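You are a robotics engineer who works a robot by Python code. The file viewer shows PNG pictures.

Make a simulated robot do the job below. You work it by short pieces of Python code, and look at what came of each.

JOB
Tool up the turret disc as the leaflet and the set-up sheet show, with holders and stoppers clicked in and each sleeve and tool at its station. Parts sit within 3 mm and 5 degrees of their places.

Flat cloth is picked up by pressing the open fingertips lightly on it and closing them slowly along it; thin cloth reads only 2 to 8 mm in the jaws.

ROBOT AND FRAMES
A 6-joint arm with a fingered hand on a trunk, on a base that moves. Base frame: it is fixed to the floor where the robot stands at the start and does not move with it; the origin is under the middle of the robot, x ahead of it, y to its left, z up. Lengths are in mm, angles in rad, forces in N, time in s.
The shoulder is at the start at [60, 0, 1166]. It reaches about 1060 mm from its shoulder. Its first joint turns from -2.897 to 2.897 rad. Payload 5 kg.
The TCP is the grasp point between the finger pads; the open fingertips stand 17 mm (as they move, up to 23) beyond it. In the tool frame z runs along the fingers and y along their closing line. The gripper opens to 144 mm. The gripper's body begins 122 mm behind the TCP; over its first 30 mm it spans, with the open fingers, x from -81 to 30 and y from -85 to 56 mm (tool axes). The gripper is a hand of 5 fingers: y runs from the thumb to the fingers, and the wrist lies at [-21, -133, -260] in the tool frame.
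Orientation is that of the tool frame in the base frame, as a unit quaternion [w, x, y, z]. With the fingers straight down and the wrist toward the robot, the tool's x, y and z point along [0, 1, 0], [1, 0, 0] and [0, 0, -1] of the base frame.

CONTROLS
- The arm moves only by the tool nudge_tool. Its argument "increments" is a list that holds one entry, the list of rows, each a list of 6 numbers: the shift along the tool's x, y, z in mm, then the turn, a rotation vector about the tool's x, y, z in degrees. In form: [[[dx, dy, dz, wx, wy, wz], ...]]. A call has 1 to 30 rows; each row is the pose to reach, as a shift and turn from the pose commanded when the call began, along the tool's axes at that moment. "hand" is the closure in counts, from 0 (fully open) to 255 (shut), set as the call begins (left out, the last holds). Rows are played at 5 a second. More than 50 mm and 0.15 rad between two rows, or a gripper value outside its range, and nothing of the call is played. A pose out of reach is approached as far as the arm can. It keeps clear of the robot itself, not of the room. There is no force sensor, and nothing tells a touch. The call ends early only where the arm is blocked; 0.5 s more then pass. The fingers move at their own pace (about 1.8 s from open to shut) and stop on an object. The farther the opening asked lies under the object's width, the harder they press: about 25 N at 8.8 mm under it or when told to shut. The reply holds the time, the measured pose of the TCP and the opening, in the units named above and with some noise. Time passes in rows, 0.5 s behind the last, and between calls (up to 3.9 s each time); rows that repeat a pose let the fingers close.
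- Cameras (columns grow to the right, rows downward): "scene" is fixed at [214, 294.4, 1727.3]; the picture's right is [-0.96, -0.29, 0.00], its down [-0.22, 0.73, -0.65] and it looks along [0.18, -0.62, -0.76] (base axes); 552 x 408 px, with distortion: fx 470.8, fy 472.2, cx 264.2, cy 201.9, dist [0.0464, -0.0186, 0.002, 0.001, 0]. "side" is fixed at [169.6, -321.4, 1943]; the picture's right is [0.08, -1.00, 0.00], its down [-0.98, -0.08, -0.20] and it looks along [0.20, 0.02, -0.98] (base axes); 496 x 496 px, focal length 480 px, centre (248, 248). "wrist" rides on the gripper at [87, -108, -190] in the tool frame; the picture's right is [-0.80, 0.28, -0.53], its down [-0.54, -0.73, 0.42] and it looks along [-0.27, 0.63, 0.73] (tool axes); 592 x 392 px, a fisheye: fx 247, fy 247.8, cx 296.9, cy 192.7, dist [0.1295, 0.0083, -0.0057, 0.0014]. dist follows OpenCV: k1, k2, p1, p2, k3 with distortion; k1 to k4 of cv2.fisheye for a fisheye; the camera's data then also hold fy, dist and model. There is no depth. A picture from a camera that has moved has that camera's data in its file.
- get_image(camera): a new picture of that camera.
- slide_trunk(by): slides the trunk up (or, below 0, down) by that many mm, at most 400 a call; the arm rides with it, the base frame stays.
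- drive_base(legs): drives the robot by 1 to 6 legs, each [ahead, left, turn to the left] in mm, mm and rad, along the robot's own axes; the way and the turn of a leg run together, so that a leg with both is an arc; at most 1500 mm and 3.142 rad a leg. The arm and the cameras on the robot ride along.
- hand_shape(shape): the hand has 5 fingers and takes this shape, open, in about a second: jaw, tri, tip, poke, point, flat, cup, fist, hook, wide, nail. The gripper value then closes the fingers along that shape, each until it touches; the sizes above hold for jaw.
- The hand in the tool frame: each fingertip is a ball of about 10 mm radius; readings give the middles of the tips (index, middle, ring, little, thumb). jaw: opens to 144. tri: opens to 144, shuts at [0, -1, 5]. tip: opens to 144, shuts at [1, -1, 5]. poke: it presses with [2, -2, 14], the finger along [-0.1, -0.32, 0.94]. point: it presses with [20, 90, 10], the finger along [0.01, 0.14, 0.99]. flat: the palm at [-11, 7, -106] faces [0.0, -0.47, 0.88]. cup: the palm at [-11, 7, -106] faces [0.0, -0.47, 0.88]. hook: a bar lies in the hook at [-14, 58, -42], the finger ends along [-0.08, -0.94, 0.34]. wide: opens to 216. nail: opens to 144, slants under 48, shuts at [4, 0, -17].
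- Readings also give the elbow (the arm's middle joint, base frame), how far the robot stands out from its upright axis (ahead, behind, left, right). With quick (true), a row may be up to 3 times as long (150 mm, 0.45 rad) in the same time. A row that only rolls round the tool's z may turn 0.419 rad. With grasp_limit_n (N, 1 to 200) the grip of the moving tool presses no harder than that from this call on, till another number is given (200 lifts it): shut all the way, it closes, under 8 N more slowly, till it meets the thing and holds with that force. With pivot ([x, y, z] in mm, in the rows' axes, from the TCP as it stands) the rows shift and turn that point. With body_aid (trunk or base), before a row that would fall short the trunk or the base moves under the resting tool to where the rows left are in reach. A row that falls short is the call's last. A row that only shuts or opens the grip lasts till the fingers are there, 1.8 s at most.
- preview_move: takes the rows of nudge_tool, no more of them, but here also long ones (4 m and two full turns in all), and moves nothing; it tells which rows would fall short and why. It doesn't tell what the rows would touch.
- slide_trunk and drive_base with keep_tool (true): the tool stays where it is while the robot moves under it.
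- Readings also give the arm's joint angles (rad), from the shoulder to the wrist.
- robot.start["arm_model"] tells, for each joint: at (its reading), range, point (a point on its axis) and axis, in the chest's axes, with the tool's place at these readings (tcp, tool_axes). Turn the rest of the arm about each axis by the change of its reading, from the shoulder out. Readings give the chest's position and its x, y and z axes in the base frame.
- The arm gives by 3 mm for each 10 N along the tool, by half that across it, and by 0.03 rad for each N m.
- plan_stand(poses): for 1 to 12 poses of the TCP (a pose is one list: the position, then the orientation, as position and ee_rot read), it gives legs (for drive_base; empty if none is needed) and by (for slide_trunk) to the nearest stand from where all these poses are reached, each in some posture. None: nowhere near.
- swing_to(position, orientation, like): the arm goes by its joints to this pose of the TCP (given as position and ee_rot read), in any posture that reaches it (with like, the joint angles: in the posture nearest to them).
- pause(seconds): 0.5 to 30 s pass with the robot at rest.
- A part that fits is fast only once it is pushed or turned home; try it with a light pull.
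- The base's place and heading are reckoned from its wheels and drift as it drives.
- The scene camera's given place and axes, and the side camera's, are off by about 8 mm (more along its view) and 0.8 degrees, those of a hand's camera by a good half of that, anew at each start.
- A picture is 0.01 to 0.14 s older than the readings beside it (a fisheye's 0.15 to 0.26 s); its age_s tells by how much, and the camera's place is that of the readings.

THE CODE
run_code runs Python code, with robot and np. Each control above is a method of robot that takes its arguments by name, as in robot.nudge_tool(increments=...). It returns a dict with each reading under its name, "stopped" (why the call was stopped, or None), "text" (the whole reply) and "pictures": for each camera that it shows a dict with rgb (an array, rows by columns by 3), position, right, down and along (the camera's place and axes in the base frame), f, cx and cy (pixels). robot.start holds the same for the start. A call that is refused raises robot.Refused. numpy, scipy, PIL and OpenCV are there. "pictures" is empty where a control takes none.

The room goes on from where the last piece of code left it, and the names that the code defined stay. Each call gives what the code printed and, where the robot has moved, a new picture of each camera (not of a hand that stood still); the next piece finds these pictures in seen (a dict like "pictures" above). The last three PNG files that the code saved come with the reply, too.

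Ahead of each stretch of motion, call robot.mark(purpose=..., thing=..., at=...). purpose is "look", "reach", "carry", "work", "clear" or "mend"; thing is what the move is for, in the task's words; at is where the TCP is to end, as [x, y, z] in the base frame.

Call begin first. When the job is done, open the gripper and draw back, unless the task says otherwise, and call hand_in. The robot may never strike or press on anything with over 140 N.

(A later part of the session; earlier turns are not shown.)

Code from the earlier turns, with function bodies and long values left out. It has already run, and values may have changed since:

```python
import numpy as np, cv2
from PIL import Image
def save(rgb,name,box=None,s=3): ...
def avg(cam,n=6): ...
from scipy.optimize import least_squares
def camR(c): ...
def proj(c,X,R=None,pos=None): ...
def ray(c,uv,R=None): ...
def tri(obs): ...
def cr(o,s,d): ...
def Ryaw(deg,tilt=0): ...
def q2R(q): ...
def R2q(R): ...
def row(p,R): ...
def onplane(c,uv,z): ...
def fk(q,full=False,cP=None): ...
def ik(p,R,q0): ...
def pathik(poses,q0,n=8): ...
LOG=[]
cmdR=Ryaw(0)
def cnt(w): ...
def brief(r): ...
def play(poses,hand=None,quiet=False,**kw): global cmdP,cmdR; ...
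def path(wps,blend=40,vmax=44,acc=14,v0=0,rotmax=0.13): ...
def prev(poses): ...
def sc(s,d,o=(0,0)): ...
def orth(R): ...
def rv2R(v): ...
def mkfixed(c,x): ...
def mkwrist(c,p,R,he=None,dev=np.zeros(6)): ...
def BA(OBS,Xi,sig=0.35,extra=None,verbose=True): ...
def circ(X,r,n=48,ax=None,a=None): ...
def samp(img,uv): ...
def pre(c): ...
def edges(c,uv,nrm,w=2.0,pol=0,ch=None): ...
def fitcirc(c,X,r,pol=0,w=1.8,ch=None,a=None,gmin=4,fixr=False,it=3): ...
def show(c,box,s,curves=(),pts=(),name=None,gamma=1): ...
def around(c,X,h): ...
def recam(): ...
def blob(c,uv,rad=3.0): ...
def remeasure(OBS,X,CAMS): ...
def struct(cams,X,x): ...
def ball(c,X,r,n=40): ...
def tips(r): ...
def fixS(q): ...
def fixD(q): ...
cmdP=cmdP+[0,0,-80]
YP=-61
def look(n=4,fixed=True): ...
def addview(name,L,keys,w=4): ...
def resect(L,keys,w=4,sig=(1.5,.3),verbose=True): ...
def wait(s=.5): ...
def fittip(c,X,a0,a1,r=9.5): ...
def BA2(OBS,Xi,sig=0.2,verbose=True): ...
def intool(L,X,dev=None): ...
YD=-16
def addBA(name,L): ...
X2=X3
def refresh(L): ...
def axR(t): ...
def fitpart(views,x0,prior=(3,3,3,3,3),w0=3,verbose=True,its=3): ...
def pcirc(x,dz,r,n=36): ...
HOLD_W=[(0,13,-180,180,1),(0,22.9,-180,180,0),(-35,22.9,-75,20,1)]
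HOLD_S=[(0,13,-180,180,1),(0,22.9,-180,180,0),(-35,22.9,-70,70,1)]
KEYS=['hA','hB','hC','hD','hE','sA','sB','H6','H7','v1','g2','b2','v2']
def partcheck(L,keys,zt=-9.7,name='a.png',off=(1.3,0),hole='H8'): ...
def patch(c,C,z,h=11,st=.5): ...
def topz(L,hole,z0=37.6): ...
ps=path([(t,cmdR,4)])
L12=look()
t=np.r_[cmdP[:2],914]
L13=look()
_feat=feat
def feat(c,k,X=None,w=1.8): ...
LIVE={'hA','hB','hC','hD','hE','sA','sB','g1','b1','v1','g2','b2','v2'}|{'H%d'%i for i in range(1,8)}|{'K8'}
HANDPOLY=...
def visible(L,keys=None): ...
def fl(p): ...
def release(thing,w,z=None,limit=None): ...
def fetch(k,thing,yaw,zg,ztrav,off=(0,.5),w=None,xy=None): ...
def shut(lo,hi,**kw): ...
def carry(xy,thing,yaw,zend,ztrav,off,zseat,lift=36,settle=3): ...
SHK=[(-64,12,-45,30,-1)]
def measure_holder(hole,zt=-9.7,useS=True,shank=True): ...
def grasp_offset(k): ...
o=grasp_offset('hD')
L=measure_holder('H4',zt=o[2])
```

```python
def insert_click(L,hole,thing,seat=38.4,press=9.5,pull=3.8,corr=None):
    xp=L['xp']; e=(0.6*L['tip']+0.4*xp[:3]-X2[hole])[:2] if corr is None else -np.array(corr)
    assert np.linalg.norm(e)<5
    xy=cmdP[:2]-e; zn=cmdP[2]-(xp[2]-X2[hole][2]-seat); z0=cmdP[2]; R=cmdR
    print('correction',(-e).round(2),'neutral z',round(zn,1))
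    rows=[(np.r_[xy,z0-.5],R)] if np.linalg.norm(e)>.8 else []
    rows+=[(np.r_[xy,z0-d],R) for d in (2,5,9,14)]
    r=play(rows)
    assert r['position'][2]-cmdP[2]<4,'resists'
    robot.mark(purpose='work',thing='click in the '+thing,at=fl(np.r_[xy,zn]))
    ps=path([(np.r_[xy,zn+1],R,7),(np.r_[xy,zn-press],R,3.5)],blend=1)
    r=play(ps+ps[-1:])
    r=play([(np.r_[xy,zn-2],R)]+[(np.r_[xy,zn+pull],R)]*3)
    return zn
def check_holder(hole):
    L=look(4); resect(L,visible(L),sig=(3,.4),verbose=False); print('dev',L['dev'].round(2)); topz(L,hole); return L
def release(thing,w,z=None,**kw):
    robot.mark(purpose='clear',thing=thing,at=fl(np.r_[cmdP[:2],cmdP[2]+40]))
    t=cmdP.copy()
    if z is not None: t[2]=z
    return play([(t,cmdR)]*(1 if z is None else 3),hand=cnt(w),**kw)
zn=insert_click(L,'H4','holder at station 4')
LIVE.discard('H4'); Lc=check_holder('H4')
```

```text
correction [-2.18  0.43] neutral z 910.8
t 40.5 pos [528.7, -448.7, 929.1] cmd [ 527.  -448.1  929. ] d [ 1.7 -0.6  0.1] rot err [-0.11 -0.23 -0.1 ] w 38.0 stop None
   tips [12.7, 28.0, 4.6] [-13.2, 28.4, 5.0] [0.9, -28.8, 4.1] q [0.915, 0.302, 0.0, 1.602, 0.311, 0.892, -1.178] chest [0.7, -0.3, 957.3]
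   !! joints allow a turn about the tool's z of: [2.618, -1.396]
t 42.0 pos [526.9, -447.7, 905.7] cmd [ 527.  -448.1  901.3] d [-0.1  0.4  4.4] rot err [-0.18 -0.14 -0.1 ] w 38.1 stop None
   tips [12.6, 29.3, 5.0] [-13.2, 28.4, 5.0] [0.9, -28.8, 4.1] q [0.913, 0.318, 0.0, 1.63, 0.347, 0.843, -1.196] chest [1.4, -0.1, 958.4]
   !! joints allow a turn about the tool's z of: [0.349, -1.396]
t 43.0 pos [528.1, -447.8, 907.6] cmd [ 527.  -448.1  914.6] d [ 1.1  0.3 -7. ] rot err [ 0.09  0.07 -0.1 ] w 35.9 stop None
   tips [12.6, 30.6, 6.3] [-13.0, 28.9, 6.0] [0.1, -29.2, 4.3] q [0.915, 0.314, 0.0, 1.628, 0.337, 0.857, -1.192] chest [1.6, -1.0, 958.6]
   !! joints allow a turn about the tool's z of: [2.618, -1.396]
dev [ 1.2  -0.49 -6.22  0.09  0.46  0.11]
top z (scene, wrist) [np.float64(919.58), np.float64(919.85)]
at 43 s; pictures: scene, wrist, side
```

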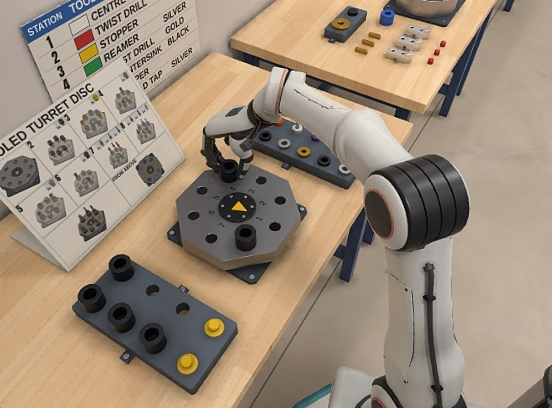

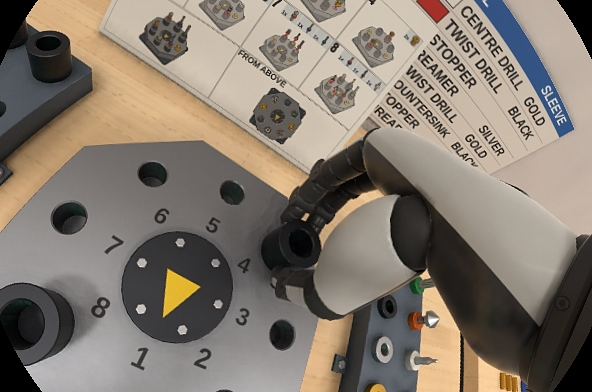

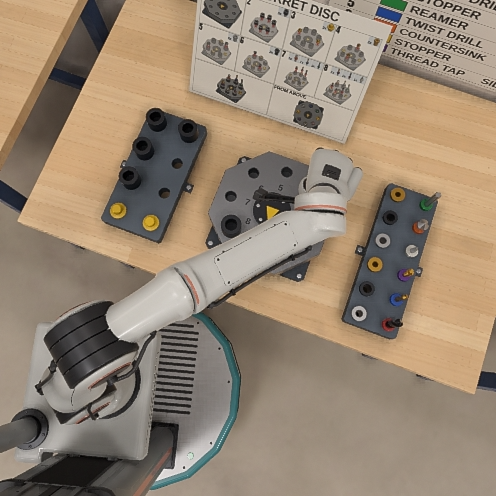

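```python
def segdist(p,a,b):
    t=np.clip((p-a)@(b-a)/((b-a)@(b-a)),0,1); return np.linalg.norm(a+t*(b-a)-p)
PLACED=[8]
def done_holder(i,zn):
    PLACED.append(i); X2['K%d'%i]=X2['H%d'%i]+[0,0,38.2]; LIVE.add('K%d'%i); LIVE.discard('H%d'%i)
    release('holder at station %d'%i,63,z=zn-1.5)
def next_holder(k,i,name):
    fetch(k,name,YP,881,950)
    shut(31,42); o=grasp_offset(k)
    a=X2[k][:2]; b=X2['H%d'%i][:2]
    zt=990 if any(segdist(X2['H%d'%j][:2],a,b)<55 for j in PLACED) else 974
    carry(b,'holder for station %d'%i,YD,954+o[2],zt,(o[0]-.3,o[1]+.2),909)
    return measure_holder('H%d'%i,zt=o[2])
done_holder(4,zn)
L=next_holder('hB',2,'third holder')
```

```text
t 44.0 pos [525.3, -447.7, 908.6] cmd [ 527.  -448.1  909.3] d [-1.7  0.4 -0.7] rot err [-0.07  0.09 -0.1 ] w 56.2 stop None
   tips [11.9, 40.1, 5.7] [-12.7, 40.3, 5.8] [-0.4, -38.5, 4.1] q [0.915, 0.314, 0.0, 1.628, 0.335, 0.855, -1.192] chest [0.1, -1.4, 957.0]
   !! joints allow a turn about the tool's z of: [2.618, -1.396]
t 48.0 pos [664.3, -143.9, 879.9] cmd [ 665.4 -143.7  881. ] d [-1.1 -0.2 -1.1] rot err [ 0.    0.   -0.18] w 62.6 stop None
   tips [12.4, 41.6, 6.6] [-13.1, 42.3, 6.9] [0.3, -43.0, 3.9] q [0.072, 0.284, 0.0, 1.742, -0.991, 1.016, 1.131] chest [0.5, 0.1, 956.4]
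   !! joints allow a turn about the tool's z of: [1.571, -0.698]
t 49.5 pos [664.1, -143.8, 879.8] cmd [ 665.4 -143.7  881. ] d [-1.3 -0.1 -1.2] rot err [ 0.    0.   -0.18] w 36.9 stop None
   tips [12.2, 27.1, 5.1] [-11.8, 25.7, 6.3] [0.7, -32.2, 4.0] q [0.072, 0.284, 0.0, 1.742, -0.993, 1.018, 1.131] chest [0.4, 0.2, 956.4]
   !! joints allow a turn about the tool's z of: [1.571, -0.698]
grasp dev [ 0.84 -2.15  0.48  0.04 -0.   -0.07] moved [-0.3  -0.76  0.36] in tool [-0.33 -1.28 -8.48]
t 54.1 pos [390.4, -411.2, 942.5] cmd [ 392.1 -409.8  945.5] d [-1.7 -1.4 -3. ] rot err [-0.12  0.34 -0.17] w 35.3 stop None
   tips [12.9, 26.6, 5.5] [-13.2, 25.7, 5.7] [0.9, -32.8, 3.5] q [1.105, 0.005, 0.0, 1.923, 0.361, 0.986, -1.421] chest [0.6, -0.1, 956.2]
   !! joints allow a turn about the tool's z of: [0.524, -1.396]
dev [-2.02 -2.51 -1.13 -0.37  0.29 -0.08] {'H1': [0.27, -0.01], 'H5': [0.06, -0.01], 'H6': [0.05, 0.13], 'H7': [-0.2, 0.03], 'K8': [-0.12, -0.06], 'b2': [0.05, 0.09], 'hC': [0.04, 0.0], 'v2': [-0.09, -0.08]}
part [ 389.51 -411.45  953.05    0.03    0.82] (0, 13) n48 0.09/0.18; (0, 22.9) n44 -0.15/0.37; (-35, 22.9) n13 -0.07/0.08; (-64, 12) n10 -0.02/0.09;
part [ 389.98 -411.69  952.59    0.04    1.1 ] (0, 13) n45 0.16/0.12; (0, 22.9) n42 -0.19/0.19; (-35, 22.9) n13 -0.06/0.20; (-64, 12) n10 -0.08/0.08; (0, 13) n48 -0.09/0.24; (0, 22.9) n46 -0.08/0.16; (-35, 22.9) n19 -0.07/0.16; (-64, 12) n10 -0.02/0.11;
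in tool [ 0.48 -0.25 -8.2 ] top-hole [-0.88 -1.62 71.27] tip-hole [-2.1  -1.58  7.28]
at 54 s; pictures: scene, wrist, side, a.png
```

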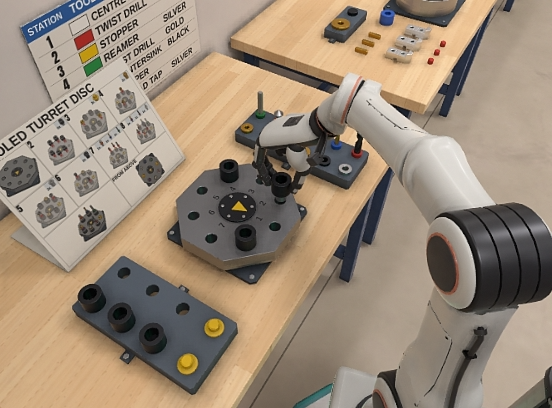

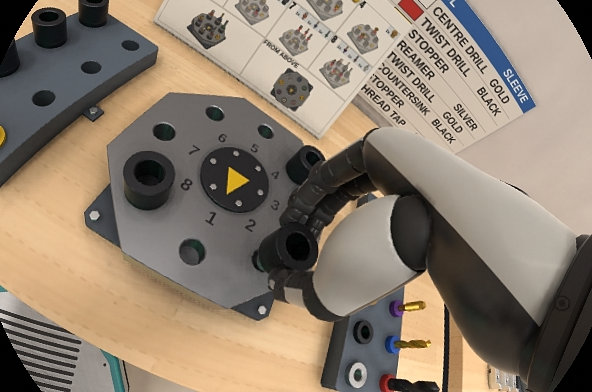

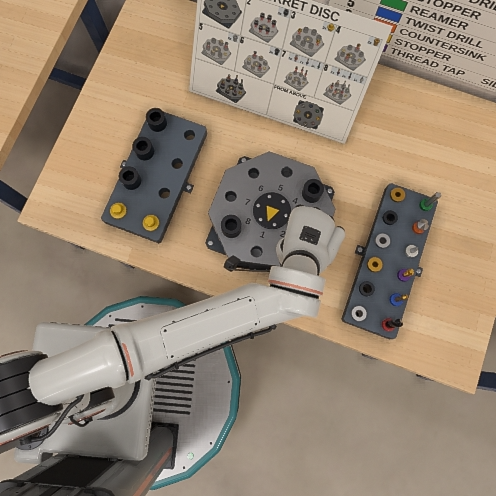

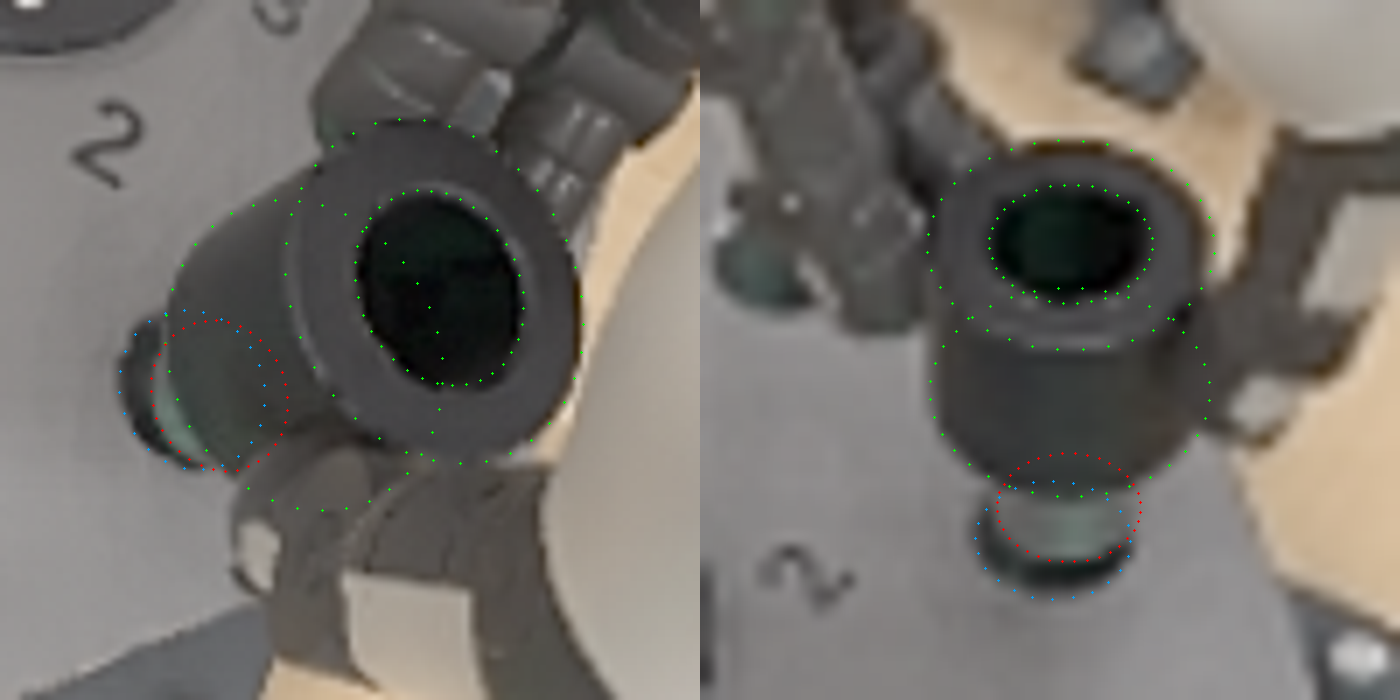

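```python
zn=insert_click(L,'H2','holder at station 2',pull=2.5)
LIVE.discard('H2'); Lc=check_holder('H2')
```

```text
correction [1.62 1.6 ] neutral z 912.6
t 55.6 pos [393.1, -406.9, 929.3] cmd [ 393.7 -408.2  931.5] d [-0.6  1.3 -2.2] rot err [ 0.02  0.16 -0.26] w 35.6 stop None
   tips [13.2, 26.0, 6.7] [-13.4, 25.4, 5.3] [-0.4, -31.8, 3.9] q [1.098, 0.012, 0.0, 1.951, 0.394, 0.949, -1.433] chest [0.3, -0.2, 956.2]
   !! joints allow a turn about the tool's z of: [0.524, -1.396]
t 57.1 pos [391.9, -408.6, 908.4] cmd [ 393.7 -408.2  903.1] d [-1.8 -0.4  5.3] rot err [-0.27 -0.21 -0.26] w 36.3 stop None
   tips [13.2, 25.2, 5.3] [-12.8, 25.1, 4.4] [-1.4, -32.8, 4.6] q [1.101, 0.031, 0.0, 1.984, 0.447, 0.899, -1.471] chest [-0.3, -0.5, 957.7]
   !! joints allow a turn about the tool's z of: [0.349, -1.396]
t 58.0 pos [393.1, -408.9, 911.6] cmd [ 393.7 -408.2  915.1] d [-0.6 -0.7 -3.5] rot err [-0.09 -0.07 -0.17] w 34.9 stop None
   tips [13.5, 26.6, 5.7] [-12.5, 26.6, 5.6] [-1.4, -32.8, 4.6] q [1.101, 0.03, 0.0, 1.979, 0.435, 0.908, -1.463] chest [-0.4, -1.3, 957.1]
   !! joints allow a turn about the tool's z of: [0.349, -1.396]
dev [-1.04 -1.56 -3.54 -0.15  0.03 -0.12]
top z (scene, wrist) [np.float64(920.24), np.float64(919.99)]
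at 58 s; pictures: scene, wrist, side
```

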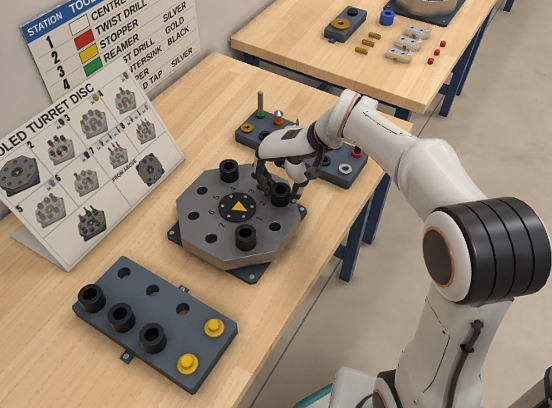

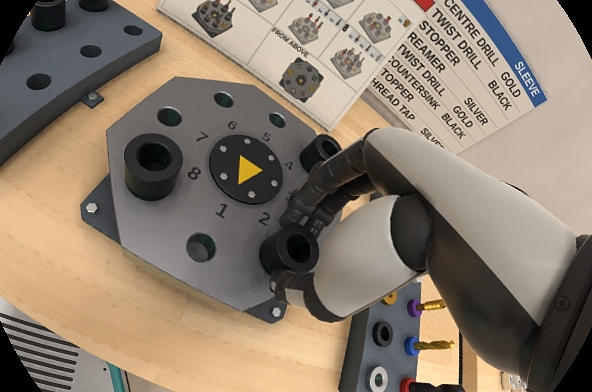

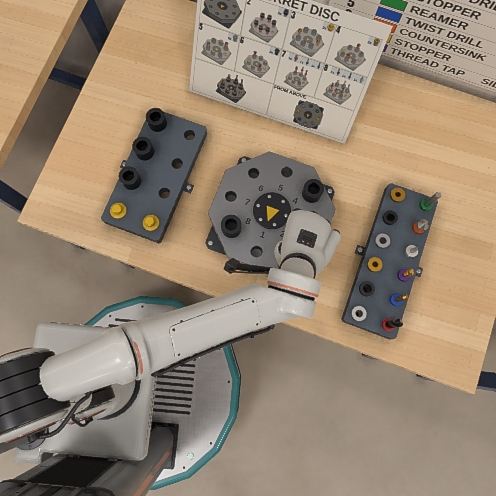

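```python
done_holder(2,zn)
L=next_holder('hA',5,'fourth holder')
```

```text
t 59.1 pos [392.2, -407.1, 910.6] cmd [ 393.7 -408.2  911.1] d [-1.5  1.1 -0.5] rot err [ 0.07 -0.09 -0.1 ] w 57.8 stop None
   tips [12.7, 39.0, 6.2] [-13.6, 39.9, 4.7] [-0.1, -42.5, 4.2] q [1.101, 0.028, 0.0, 1.984, 0.443, 0.906, -1.47] chest [0.0, -0.7, 957.9]
   !! joints allow a turn about the tool's z of: [0.349, -1.396]
t 63.5 pos [689.4, -63.2, 878.1] cmd [688.3 -63.  881. ] d [ 1.1 -0.2 -2.9] rot err [ 0.05  0.25 -0.15] w 63.2 stop None
   tips [12.3, 42.7, 6.0] [-13.0, 42.6, 6.7] [-0.1, -42.5, 4.2] q [-0.079, 0.351, 0.0, 1.655, -1.033, 1.145, 1.201] chest [1.3, 0.3, 957.4]
   !! joints allow a turn about the tool's z of: [1.396, -0.698]
t 65.0 pos [689.3, -62.9, 877.8] cmd [688.3 -63.  881. ] d [ 1.   0.1 -3.2] rot err [ 0.02  0.36 -0.15] w 39.0 stop None
   tips [13.0, 25.7, 5.5] [-12.8, 26.5, 4.7] [0.2, -33.4, 3.5] q [-0.079, 0.351, 0.0, 1.655, -1.033, 1.145, 1.201] chest [1.3, 0.4, 957.4]
   !! joints allow a turn about the tool's z of: [1.396, -0.698]
Traceback (most recent call last):
  File "code32", line 54, in grasp_offset
    L=look(3,False); LIVE.discard(k); resect(L,visible(L),verbose=False)
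                                      ~~~~~~^^^^^^^^^^^^^^^^^^^^^^^^^^^^
  File "code18", line 18, in resect
    s=least_squares(g,dev,loss='soft_l1',f_scale=2); dev=s.x
  File "code18", line 17, in <lambda>
    g=lambda d:np.r_[(proj(mkwrist(L['raw'],L['p'],L['R'],dev=d),Xs)-U).ravel()/.2,d[:3]/sig[0],d[3:]/sig[1]]
                      ~~~~^^^^^^^^^^^^^^^^^^^^^^^^^^^^^^^^^^^^^^^^^^
  File "code4", line 9, in proj
    p=(X-pos)@R.T
       ~^~~~
ValueError: operands could not be broadcast together with shapes (1,0) (3,)
at 65 s; pictures: scene, wrist, side
```

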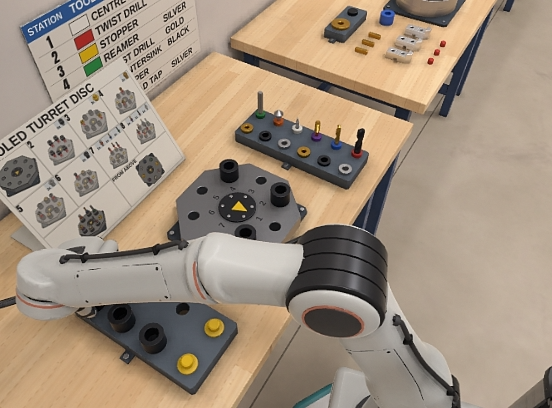

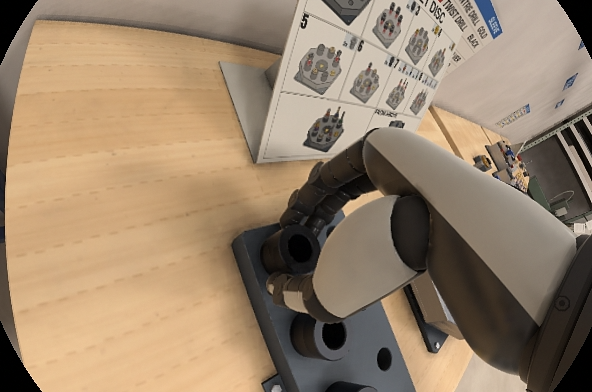

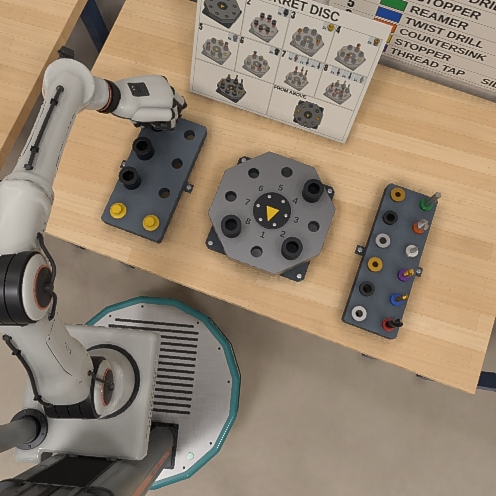

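```python
def grasp_offset(k):
    L=look(3,False); LIVE.discard(k)
    d=np.array(LOG[-1]['position'])-cmdP
    L['dev']=np.r_[0,0,.6*d[2],0,0,0]; L['Wr']=mkwrist(L['raw'],L['p'],L['R'],dev=L['dev'])
    xw,M=fitpart([(L['Wr'],HOLD_W,1)],np.r_[X2[k],0,0],prior=(3,3,.7,.5,.5),verbose=False,w0=4)
    o=intool(L,xw[:3]); print('in tool',o.round(2)); return o
def to_station(k,i):
    o=grasp_offset(k)
    a=X2[k][:2]; b=X2['H%d'%i][:2]
    zt=990 if any(segdist(X2['H%d'%j][:2],a,b)<55 for j in PLACED) else 974
    carry(b,'holder for station %d'%i,YD,954+o[2],zt,(o[0],o[1]+.2),909)
    return measure_holder('H%d'%i,zt=o[2])
def next_holder(k,i,name):
    fetch(k,name,YP,881,950); shut(31,42); return to_station(k,i)
L=to_station('hA',5)
```

```text
in tool [ -1.17  -2.33 -10.53]
t 69.6 pos [579.3, -384.7, 943.0] cmd [ 580.6 -387.2  943.5] d [-1.3  2.5 -0.5] rot err [ 0.18  0.14 -0.1 ] w 36.3 stop None
   tips [12.9, 25.8, 5.8] [-12.8, 26.5, 4.7] [1.3, -32.0, 4.2] q [0.763, 0.264, 0.0, 1.613, 0.213, 0.846, -0.951] chest [0.0, -0.5, 958.3]
   !! joints allow a turn about the tool's z of: [2.443, -1.571]
dev [-0.55  0.37  0.48  0.12  0.02 -0.  ] {'H6': [-0.01, -0.1], 'H7': [0.01, 0.07], 'b1': [-0.01, 0.03]}
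part [ 578.97 -387.91  954.42    1.03    0.1 ] (0, 13) n48 0.02/0.13; (0, 22.9) n45 0.03/0.36; (-35, 22.9) n13 0.07/0.16; (-64, 12) n10 -0.01/0.06;
part [ 579.64 -388.73  952.77    1.31    0.14] (0, 13) n45 -0.21/0.13; (0, 22.9) n46 -0.12/0.46; (-35, 22.9) n13 0.06/0.17; (-64, 12) n10 0.02/0.15; (0, 13) n48 0.06/0.10; (0, 22.9) n42 0.17/0.29; (-35, 22.9) n18 -0.27/0.14; (-64, 12) n10 -0.09/0.06;
in tool [-1.88  0.14 -8.82] top-hole [ 1.44 -0.96 71.41] tip-hole [1.29 0.5  7.43]
at 70 s; pictures: scene, wrist, side, a.png
```

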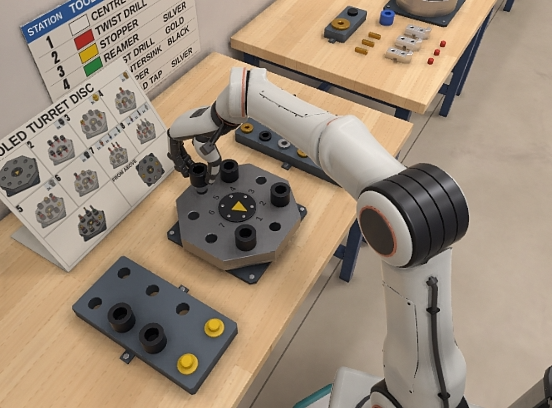

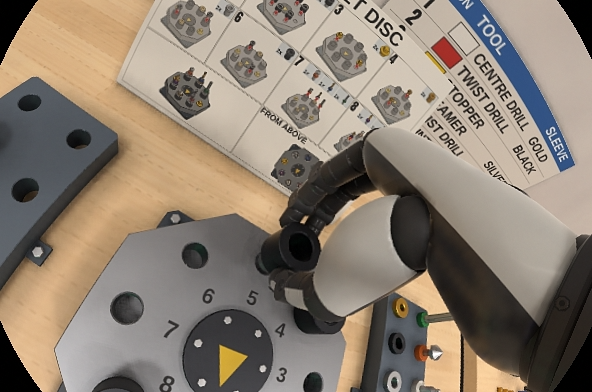

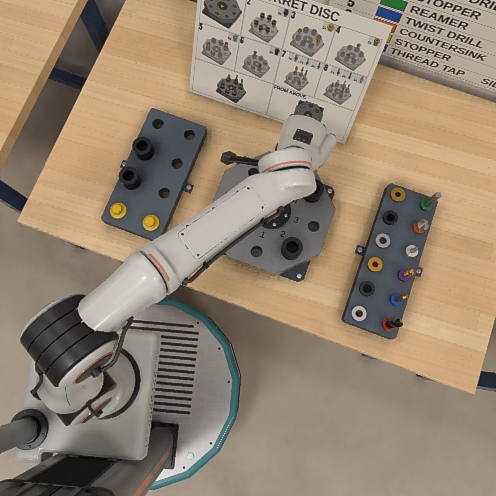

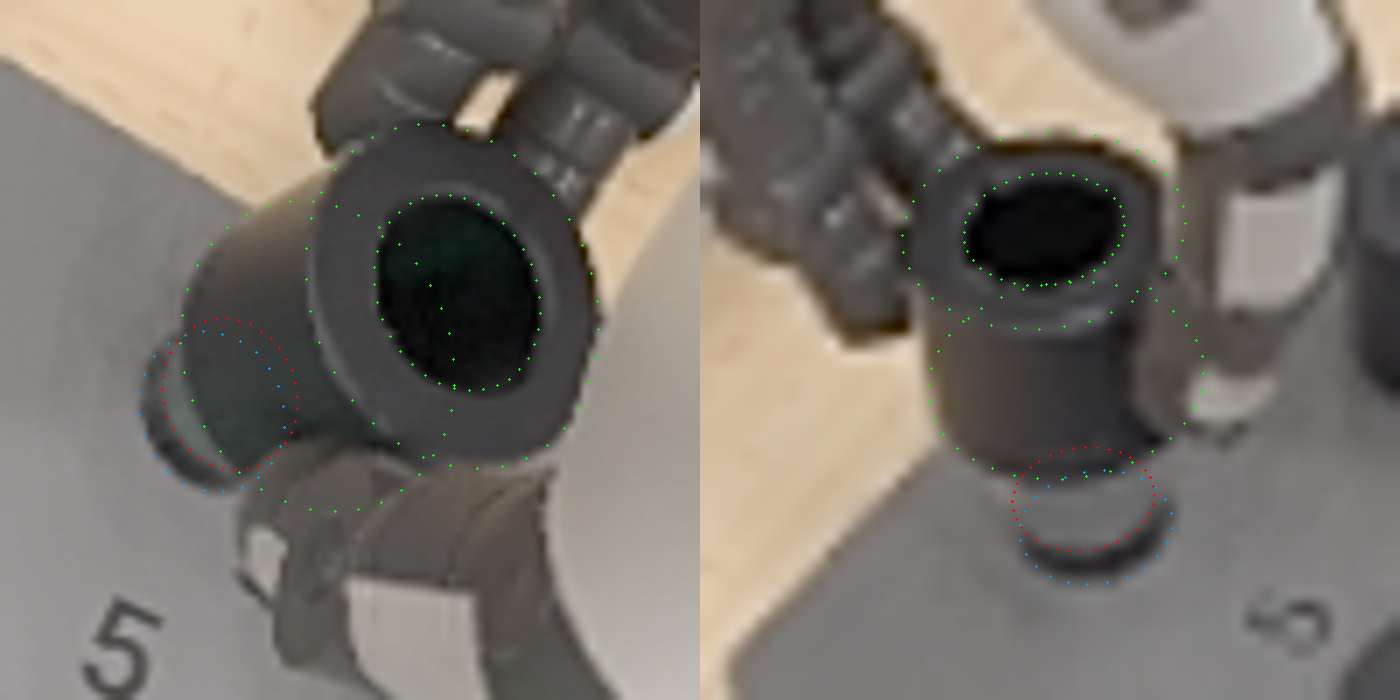

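```python
zn=insert_click(L,'H5','holder at station 5',pull=2.5,corr=(-1.0,-0.3))
LIVE.discard('H5'); Lc=check_holder('H5')
```

```text
correction [-1.  -0.3] neutral z 910.5
t 71.0 pos [579.0, -386.5, 927.3] cmd [ 579.6 -387.5  929.5] d [-0.6  1.  -2.2] rot err [ 0.34  0.12 -0.1 ] w 36.2 stop None
   tips [13.0, 26.0, 5.0] [-12.8, 26.5, 4.7] [1.3, -32.0, 4.2] q [0.766, 0.278, 0.0, 1.63, 0.237, 0.817, -0.965] chest [-0.1, -0.4, 958.3]
   !! joints allow a turn about the tool's z of: [2.443, -1.571]
t 72.5 pos [579.8, -387.0, 908.0] cmd [ 579.6 -387.5  901. ] d [0.2 0.5 7. ] rot err [ 0.07 -0.09 -0.1 ] w 36.7 stop None
   tips [13.0, 26.0, 5.0] [-13.0, 26.5, 5.1] [0.9, -31.9, 4.7] q [0.766, 0.29, 0.0, 1.667, 0.284, 0.761, -0.99] chest [0.5, -0.5, 958.6]
   !! joints allow a turn about the tool's z of: [0.349, -1.571]
t 73.6 pos [578.8, -386.6, 908.1] cmd [ 579.6 -387.5  913. ] d [-0.8  0.9 -4.9] rot err [0.18 0.14 0.06] w 36.0 stop None
   tips [13.7, 25.5, 6.3] [-13.0, 26.5, 5.1] [0.9, -31.9, 4.7] q [0.768, 0.286, 0.0, 1.663, 0.279, 0.771, -0.99] chest [1.8, -1.6, 957.0]
   !! joints allow a turn about the tool's z of: [2.618, -1.571]
dev [-0.39 -0.25 -2.53  0.26 -0.08  0.09]
top z (scene, wrist) [np.float64(919.61), np.float64(920.9)]
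at 74 s; pictures: scene, wrist, side
```

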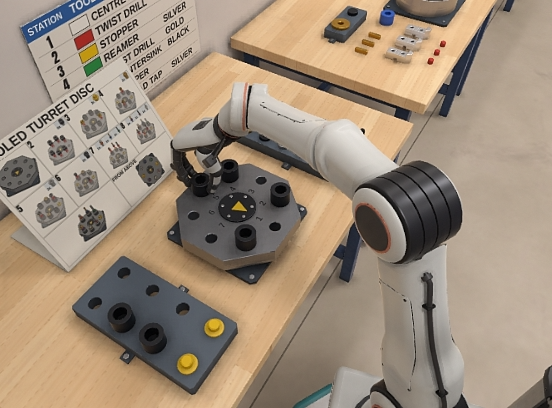

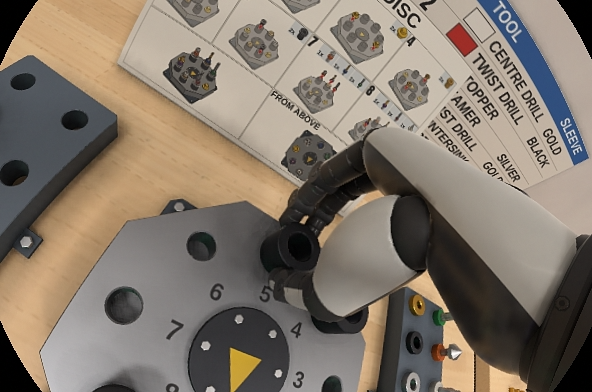

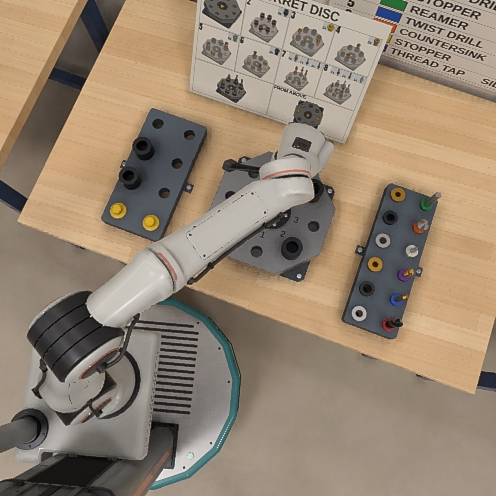

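```python
done_holder(5,zn)
L=next_holder('hE',1,'fifth holder')
```

```text
t 74.7 pos [578.4, -388.5, 909.1] cmd [ 579.6 -387.5  909. ] d [-1.2 -1.   0.1] rot err [ 0.18  0.14 -0.1 ] w 56.5 stop None
   tips [12.7, 40.3, 6.8] [-13.2, 38.6, 5.5] [0.0, -43.1, 5.6] q [0.77, 0.291, 0.0, 1.66, 0.278, 0.77, -0.988] chest [-0.4, -1.1, 959.4]
   !! joints allow a turn about the tool's z of: [2.618, -1.571]
t 78.9 pos [534.5, -20.0, 877.7] cmd [534.3 -19.3 881. ] d [ 0.2 -0.7 -3.3] rot err [-0.19 -0.17 -0.15] w 62.4 stop None
   tips [11.7, 41.5, 6.1] [-12.4, 40.6, 6.1] [0.0, -43.1, 5.6] q [-0.22, -0.038, 0.0, 2.142, -1.084, 1.159, 1.395] chest [-0.2, 1.4, 958.1]
   !! joints allow a turn about the tool's z of: [2.793, -0.698]
t 80.8 pos [534.3, -19.5, 877.5] cmd [534.3 -19.3 881. ] d [ 0.  -0.2 -3.5] rot err [-0.08 -0.14 -0.15] w 36.4 stop None
   tips [13.2, 26.6, 6.0] [-13.0, 26.5, 4.7] [-0.1, -30.9, 4.5] q [-0.22, -0.038, 0.0, 2.142, -1.082, 1.159, 1.395] chest [-0.2, 1.5, 958.1]
   !! joints allow a turn about the tool's z of: [2.793, -0.698]
in tool [ -0.01   0.01 -10.87]
t 83.5 pos [439.5, -212.7, 987.6] cmd [ 381.4 -332.4  943.1] d [ 58.1 119.7  44.5] rot err [  0.07  -0.09 -17.13] w 35.5 stop None
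   tips [13.2, 26.6, 6.0] [-13.0, 26.5, 4.7] [-0.1, -30.9, 4.5] q [0.557, -0.424, 0.0, 2.208, -0.234, 0.826, -0.183] chest [-0.5, 1.0, 958.1]
   !! out of reach, approached as far as the arm can: row 10 (row 10: the arm would meet the robot's body; short by 6.0 mm and 0.017 rad)
   !! joints allow a turn about the tool's z of: [3.84, -1.92]
Traceback (most recent call last):
  File "code37", line 15, in next_holder
    fetch(k,name,YP,881,950); shut(31,42); return to_station(k,i)
                                                  ~~~~~~~~~~^^^^^
  File "code37", line 12, in to_station
    carry(b,'holder for station %d'%i,YD,954+o[2],zt,(o[0],o[1]+.2),909)
    ~~~~~^^^^^^^^^^^^^^^^^^^^^^^^^^^^^^^^^^^^^^^^^^^^^^^^^^^^^^^^^^^^^^^
  File "code32", line 40, in carry
    return play(ps+ps[-1:]*settle)
  File "code9", line 22, in play
    if r['stopped'] or 'out of reach' in r['text']: raise RuntimeError('stopped: '+str(r['stopped'])+r['text'])
                                                    ^^^^^^^^^^^^^^^^^^^^^^^^^^^^^^^^^^^^^^^^^^^^^^^^^^^^^^^^^^^
RuntimeError: stopped: Noneclock: 83.5
position: [439.5, -212.7, 987.6]
ee_rot: [0.0, 0.879, 0.476, 0.001]
gripper_width: 35.5
shape: tri
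fingertips: [[13.2, 26.6, 6.0], [-13.0, 26.5, 4.7], [-36.6, -5.9, -92.9], [-51.8, -8.2, -99.1], [-0.1, -30.9, 4.5]]
joint angles: [0.557, -0.424, 0.0, 2.208, -0.234, 0.826, -0.183]
elbow: [-35.8, 57.6, 1296.5]
out of reach, approached as far as the arm can: row 10 (row 10: the arm would meet the robot's body; short by 6.0 mm and 0.017 rad)
joints allow a turn about the tool's z of: [3.84, -1.92]
trunk travel left (down, up): [-365.0, 225.0]
robot x, y, heading: [0.6, 0.2, 0.0]
stands out: [508.0, 319.0, 319.0, 319.0]
chest position: [-0.5, 1.0, 958.1]
chest axes: [[1.0, 0.0, -0.0003], [0.0, 1.0, 0.0], [0.0003, 0.0, 1.0]]
at 83 s; pictures: scene, wrist, side
```

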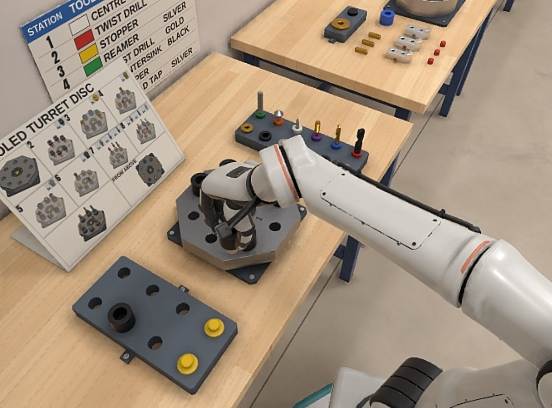

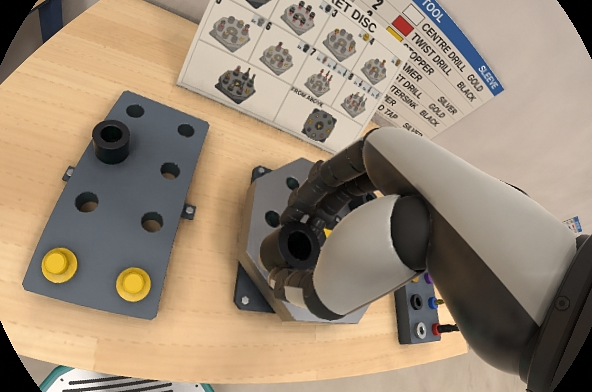

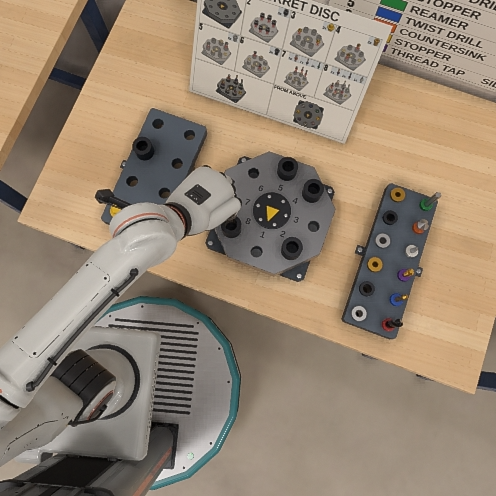

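```python
rstop=LOG[-1]; rprev=LOG[-2]
tgtP,tgtR=cmdP.copy(),cmdR.copy()
cmdP,cmdR=rprev['cmdP'].copy(),rprev['cmdR'].copy()
ps=path([(cmdP+[0,0,36],cmdR,14),(np.r_[cmdP[:2],990],cmdR,35),(np.r_[tgtP[:2],990],tgtR),(tgtP+[0,0,8],tgtR,22),(tgtP,tgtR,6)],blend=[4,30,22,3])
def yawof(R): return np.degrees(np.arctan2(R[1,1],R[0,1]))
for i in (8,9,10): print(i+1,ps[i][0].round(1),yawof(ps[i][1]).round(2))
print('reached yaw',yawof(q2R(rstop['ee_rot'])))
r=robot.preview_move(increments=[[[0,0,0,0,0,0]]]); print(r)
print([np.round(np.array(rstop['position'])+q2R(rstop['ee_rot'])@np.array(t),1) for t in rstop['fingertips']])
```

```text
9 [ 456.8 -178.   990. ] -38.19
10 [ 437.6 -217.4  990. ] -32.53
11 [ 418.4 -256.7  990. ] -26.88
reached yaw -33.126790635483246
{'stopped': None, 'text': 'every row is in reach\nfingertips at the last pose, as now bent (base frame): [[470.0, -216.0, 983.0], [455.0, -237.0, 984.0], [415.0, -238.0, 1082.0], [405.0, -251.0, 1089.0], [414.0, -195.0, 985.0]]', 'every row is in reach': '', 'fingertips at the last pose, as now bent (base frame)': [[470.0, -216.0, 983.0], [455.0, -237.0, 984.0], [415.0, -238.0, 1082.0], [405.0, -251.0, 1089.0], [414.0, -195.0, 985.0]], 'pictures': {}}
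[array([ 469. , -216.2,  981.6]), array([ 454.6, -238.1,  982.9]), array([ 414.4, -240.2, 1080.4]), array([ 404.2, -251.7, 1086.6]), array([ 413.6, -195.9,  983.1])]
at 83 s; pictures: scene, wrist, side
```

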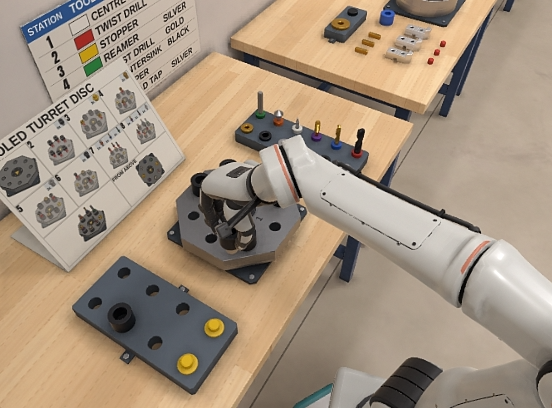

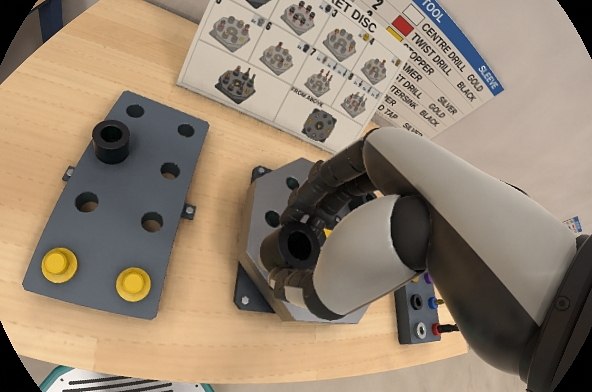

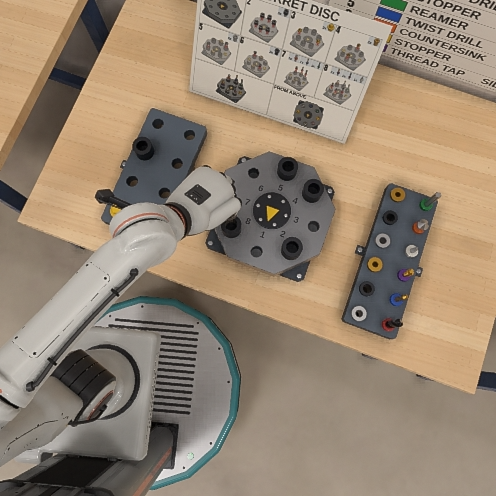

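```python
def sync(p0,R0,n=14):
    global cmdP,cmdR
    rg=np.random.default_rng(1); rows=[];T=[]
    for i in range(n):
        rw=np.r_[rg.uniform(-400,400,3),rg.uniform(-100,100,3)]
        r=robot.preview_move(increments=[[list(map(float,rw))]]); rows.append(rw); T.append(r['fingertips at the last pose, as now bent (base frame)'])
    T=np.array(T); t0=np.array(LOG[-1]['fingertips'])
    def f(x):
        R=rv2R(x[3:6])@R0; t=x[6:].reshape(5,3)
        return np.concatenate([((t@rv2R(np.radians(rw[3:])).T+rw[:3])@R.T+x[:3]-Ti).ravel() for rw,Ti in zip(rows,T)])
    s=least_squares(f,np.r_[p0,0,0,0,t0.ravel()])
    P=s.x[:3]; R=rv2R(s.x[3:6])@R0
    print('commanded',P.round(2),'yaw',yawof(R).round(2),'z axis',R[:,2].round(4),'rms',np.sqrt((s.fun**2).mean()).round(2),'tips',(s.x[6:].reshape(5,3)-t0).round(1).tolist())
    return P,R
P,R=sync(np.array(rstop['position']),Ryaw(-33.1)); cmdP,cmdR=P,R
_play=play
def play(poses,hand=None,quiet=False,**kw):
    if len(poses)>3:
        sub=poses if len(poses)<=30 else [poses[int(round(i))] for i in np.linspace(0,len(poses)-1,30)]
        t=robot.preview_move(increments=[[row(p,R) for p,R in sub]])['text']
        if not t.startswith('every row'): raise RuntimeError('preview: '+t)
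    return _play(poses,hand,quiet,**kw)
for via,zt in (((450,-290),988),((440,-310),985),((425,-315),980)):
    ps=path([(np.r_[via,zt],Ryaw(-20)),(np.r_[tgtP[:2],zt-15],tgtR),(tgtP+[0,0,8],tgtR,22),(tgtP,tgtR,6)],blend=[40,18,3]); prev(ps)
    o=pathik(ps,rstop['joint angles'],1) if False else None
```

```text
commanded [ 439.88 -211.67  989.16] yaw -33.29 z axis [ 0.    -0.001 -1.   ] rms 0.28 tips [[-0.3, 0.5, -0.0], [-0.0, 0.4, 0.4], [0.6, -0.2, -0.1], [-0.2, 0.2, -0.8], [0.1, -0.2, -0.5]]
every row is in reach
every row is in reach
every row is in reach
at 83 s; pictures: scene, wrist, side
```

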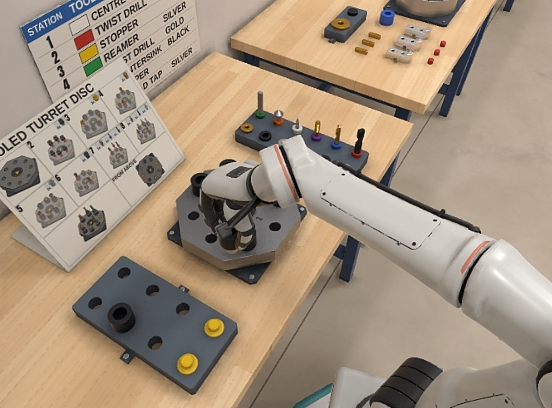

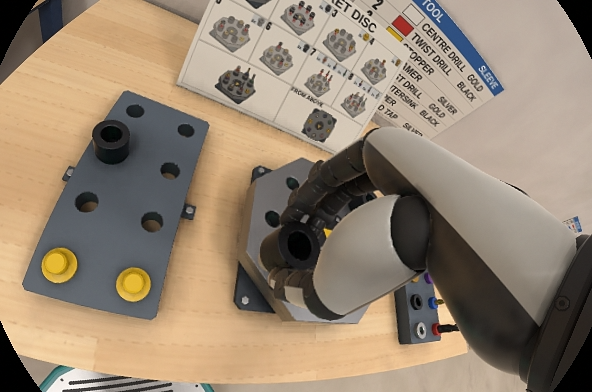

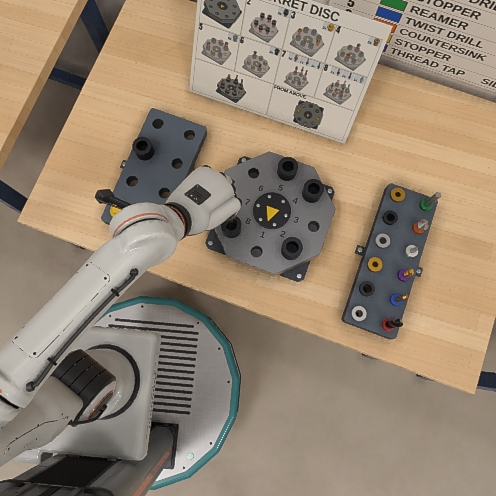

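```python
robot.mark(purpose='carry',thing='holder for station 1',at=fl(np.r_[tgtP[:2],909]))
ps=path([(np.r_[440,-310,987],Ryaw(-20)),(np.r_[tgtP[:2],972],tgtR),(tgtP+[0,0,8],tgtR,22),(tgtP,tgtR,6)],blend=[40,15,3])
r=play(ps+ps[-1:]*3)
L=measure_holder('H1',zt=-10.5)
```

```text
t 86.4 pos [381.2, -332.1, 942.8] cmd [ 381.4 -332.4  943.1] d [-0.2  0.3 -0.3] rot err [ 0.14 -0.18 -0.01] w 35.6 stop None
   tips [13.2, 26.6, 6.0] [-13.0, 26.5, 4.7] [-0.1, -30.9, 4.5] q [1.038, -0.197, 0.0, 2.133, 0.367, 0.939, -1.349] chest [0.7, -0.3, 957.4]
   !! joints allow a turn about the tool's z of: [0.349, -1.396]
dev [ 0.38 -1.49  0.18 -0.13 -0.17  0.06] {'H6': [0.02, -0.07], 'H7': [-0.12, 0.03], 'K5': [0.16, 0.16], 'K8': [-0.01, 0.08], 'b2': [0.13, -0.01], 'hC': [-0.06, 0.07], 'sB': [0.02, -0.15], 'v2': [-0.07, -0.13]}
part [ 381.41 -333.49  954.07    0.43   -0.44] (0, 13) n48 0.04/0.25; (0, 22.9) n40 -0.12/0.37; (-35, 22.9) n13 0.09/0.08; (-64, 12) n10 -0.01/0.10;
part [ 381.72 -333.72  953.61    0.55   -0.41] (0, 13) n48 0.05/0.24; (0, 22.9) n38 -0.19/0.29; (-35, 22.9) n13 0.10/0.10; (-64, 12) n10 0.04/0.16; (0, 13) n48 0.00/0.15; (0, 22.9) n44 -0.24/0.23; (-35, 22.9) n19 -0.10/0.12; (-64, 12) n10 -0.20/0.13;
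in tool [  0.13  -0.09 -10.31] top-hole [ 0.09 -1.24 72.14] tip-hole [ 0.55 -0.62  8.15]
at 86 s; pictures: scene, wrist, side, a.png
```

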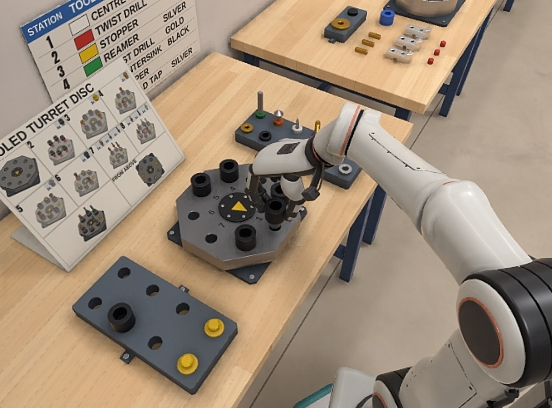

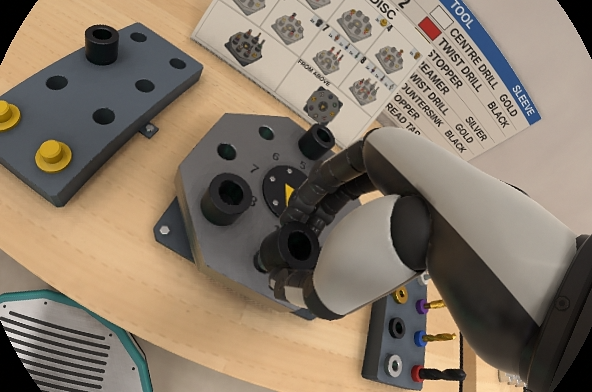

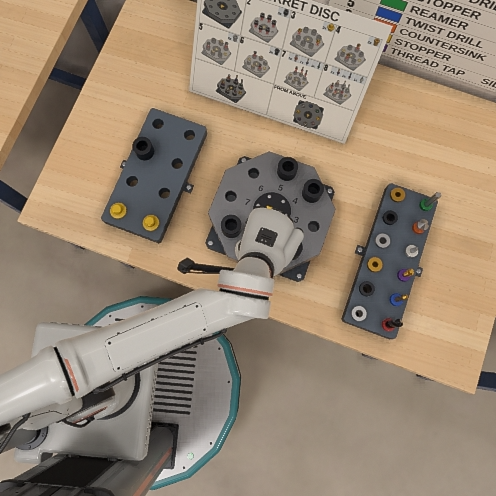

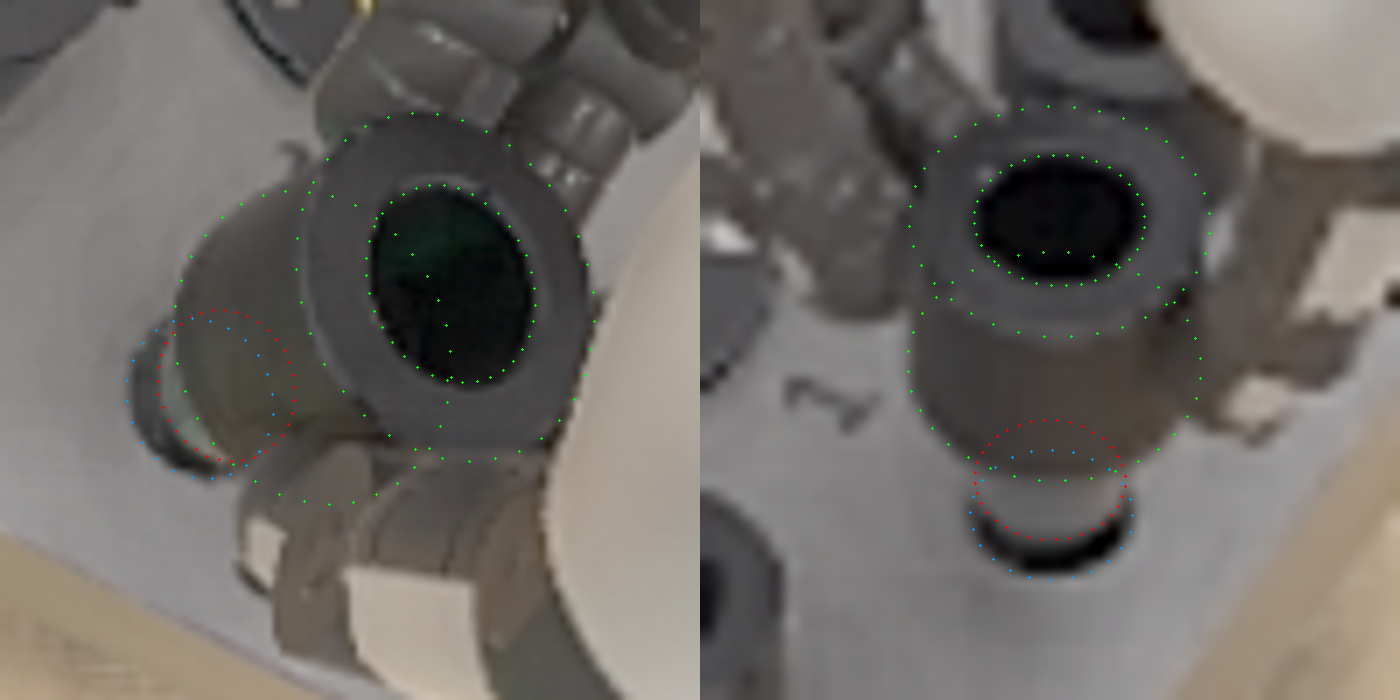

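```python
zn=insert_click(L,'H1','holder at station 1',pull=2.5)
LIVE.discard('H1'); Lc=check_holder('H1')
```

```text
correction [-0.37  0.87] neutral z 909.4
t 87.6 pos [380.6, -331.7, 930.0] cmd [ 381.1 -331.5  929.1] d [-0.5 -0.2  0.9] rot err [ 0.21 -0.27 -0.1 ] w 35.6 stop None
   tips [13.2, 26.6, 6.0] [-13.0, 26.5, 4.7] [-0.1, -30.9, 4.5] q [1.044, -0.188, 0.0, 2.159, 0.401, 0.908, -1.375] chest [0.9, -0.4, 957.4]
   !! joints allow a turn about the tool's z of: [0.349, -1.396]
t 89.1 pos [380.9, -331.7, 907.7] cmd [ 381.1 -331.5  899.9] d [-0.2 -0.2  7.8] rot err [ 0.12 -0.34 -0.1 ] w 35.7 stop None
   tips [13.2, 26.6, 6.0] [-13.0, 26.5, 4.7] [-0.1, -30.9, 4.5] q [1.038, -0.162, 0.0, 2.192, 0.454, 0.848, -1.407] chest [-0.3, -0.5, 957.8]
   !! joints allow a turn about the tool's z of: [0.349, -1.396]
t 90.0 pos [380.4, -331.6, 909.2] cmd [ 381.1 -331.5  911.9] d [-0.7 -0.1 -2.7] rot err [ 0.07 -0.09 -0.1 ] w 34.8 stop None
   tips [12.4, 27.8, 6.2] [-12.1, 26.9, 5.4] [1.1, -30.6, 3.7] q [1.037, -0.168, 0.0, 2.189, 0.442, 0.857, -1.398] chest [0.1, -1.0, 958.1]
   !! joints allow a turn about the tool's z of: [0.349, -1.396]
dev [ 0.66 -1.44 -2.19 -0.01 -0.04  0.1 ]
top z (scene, wrist) [np.float64(919.89), np.float64(919.95)]
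at 90 s; pictures: scene, wrist, side
```

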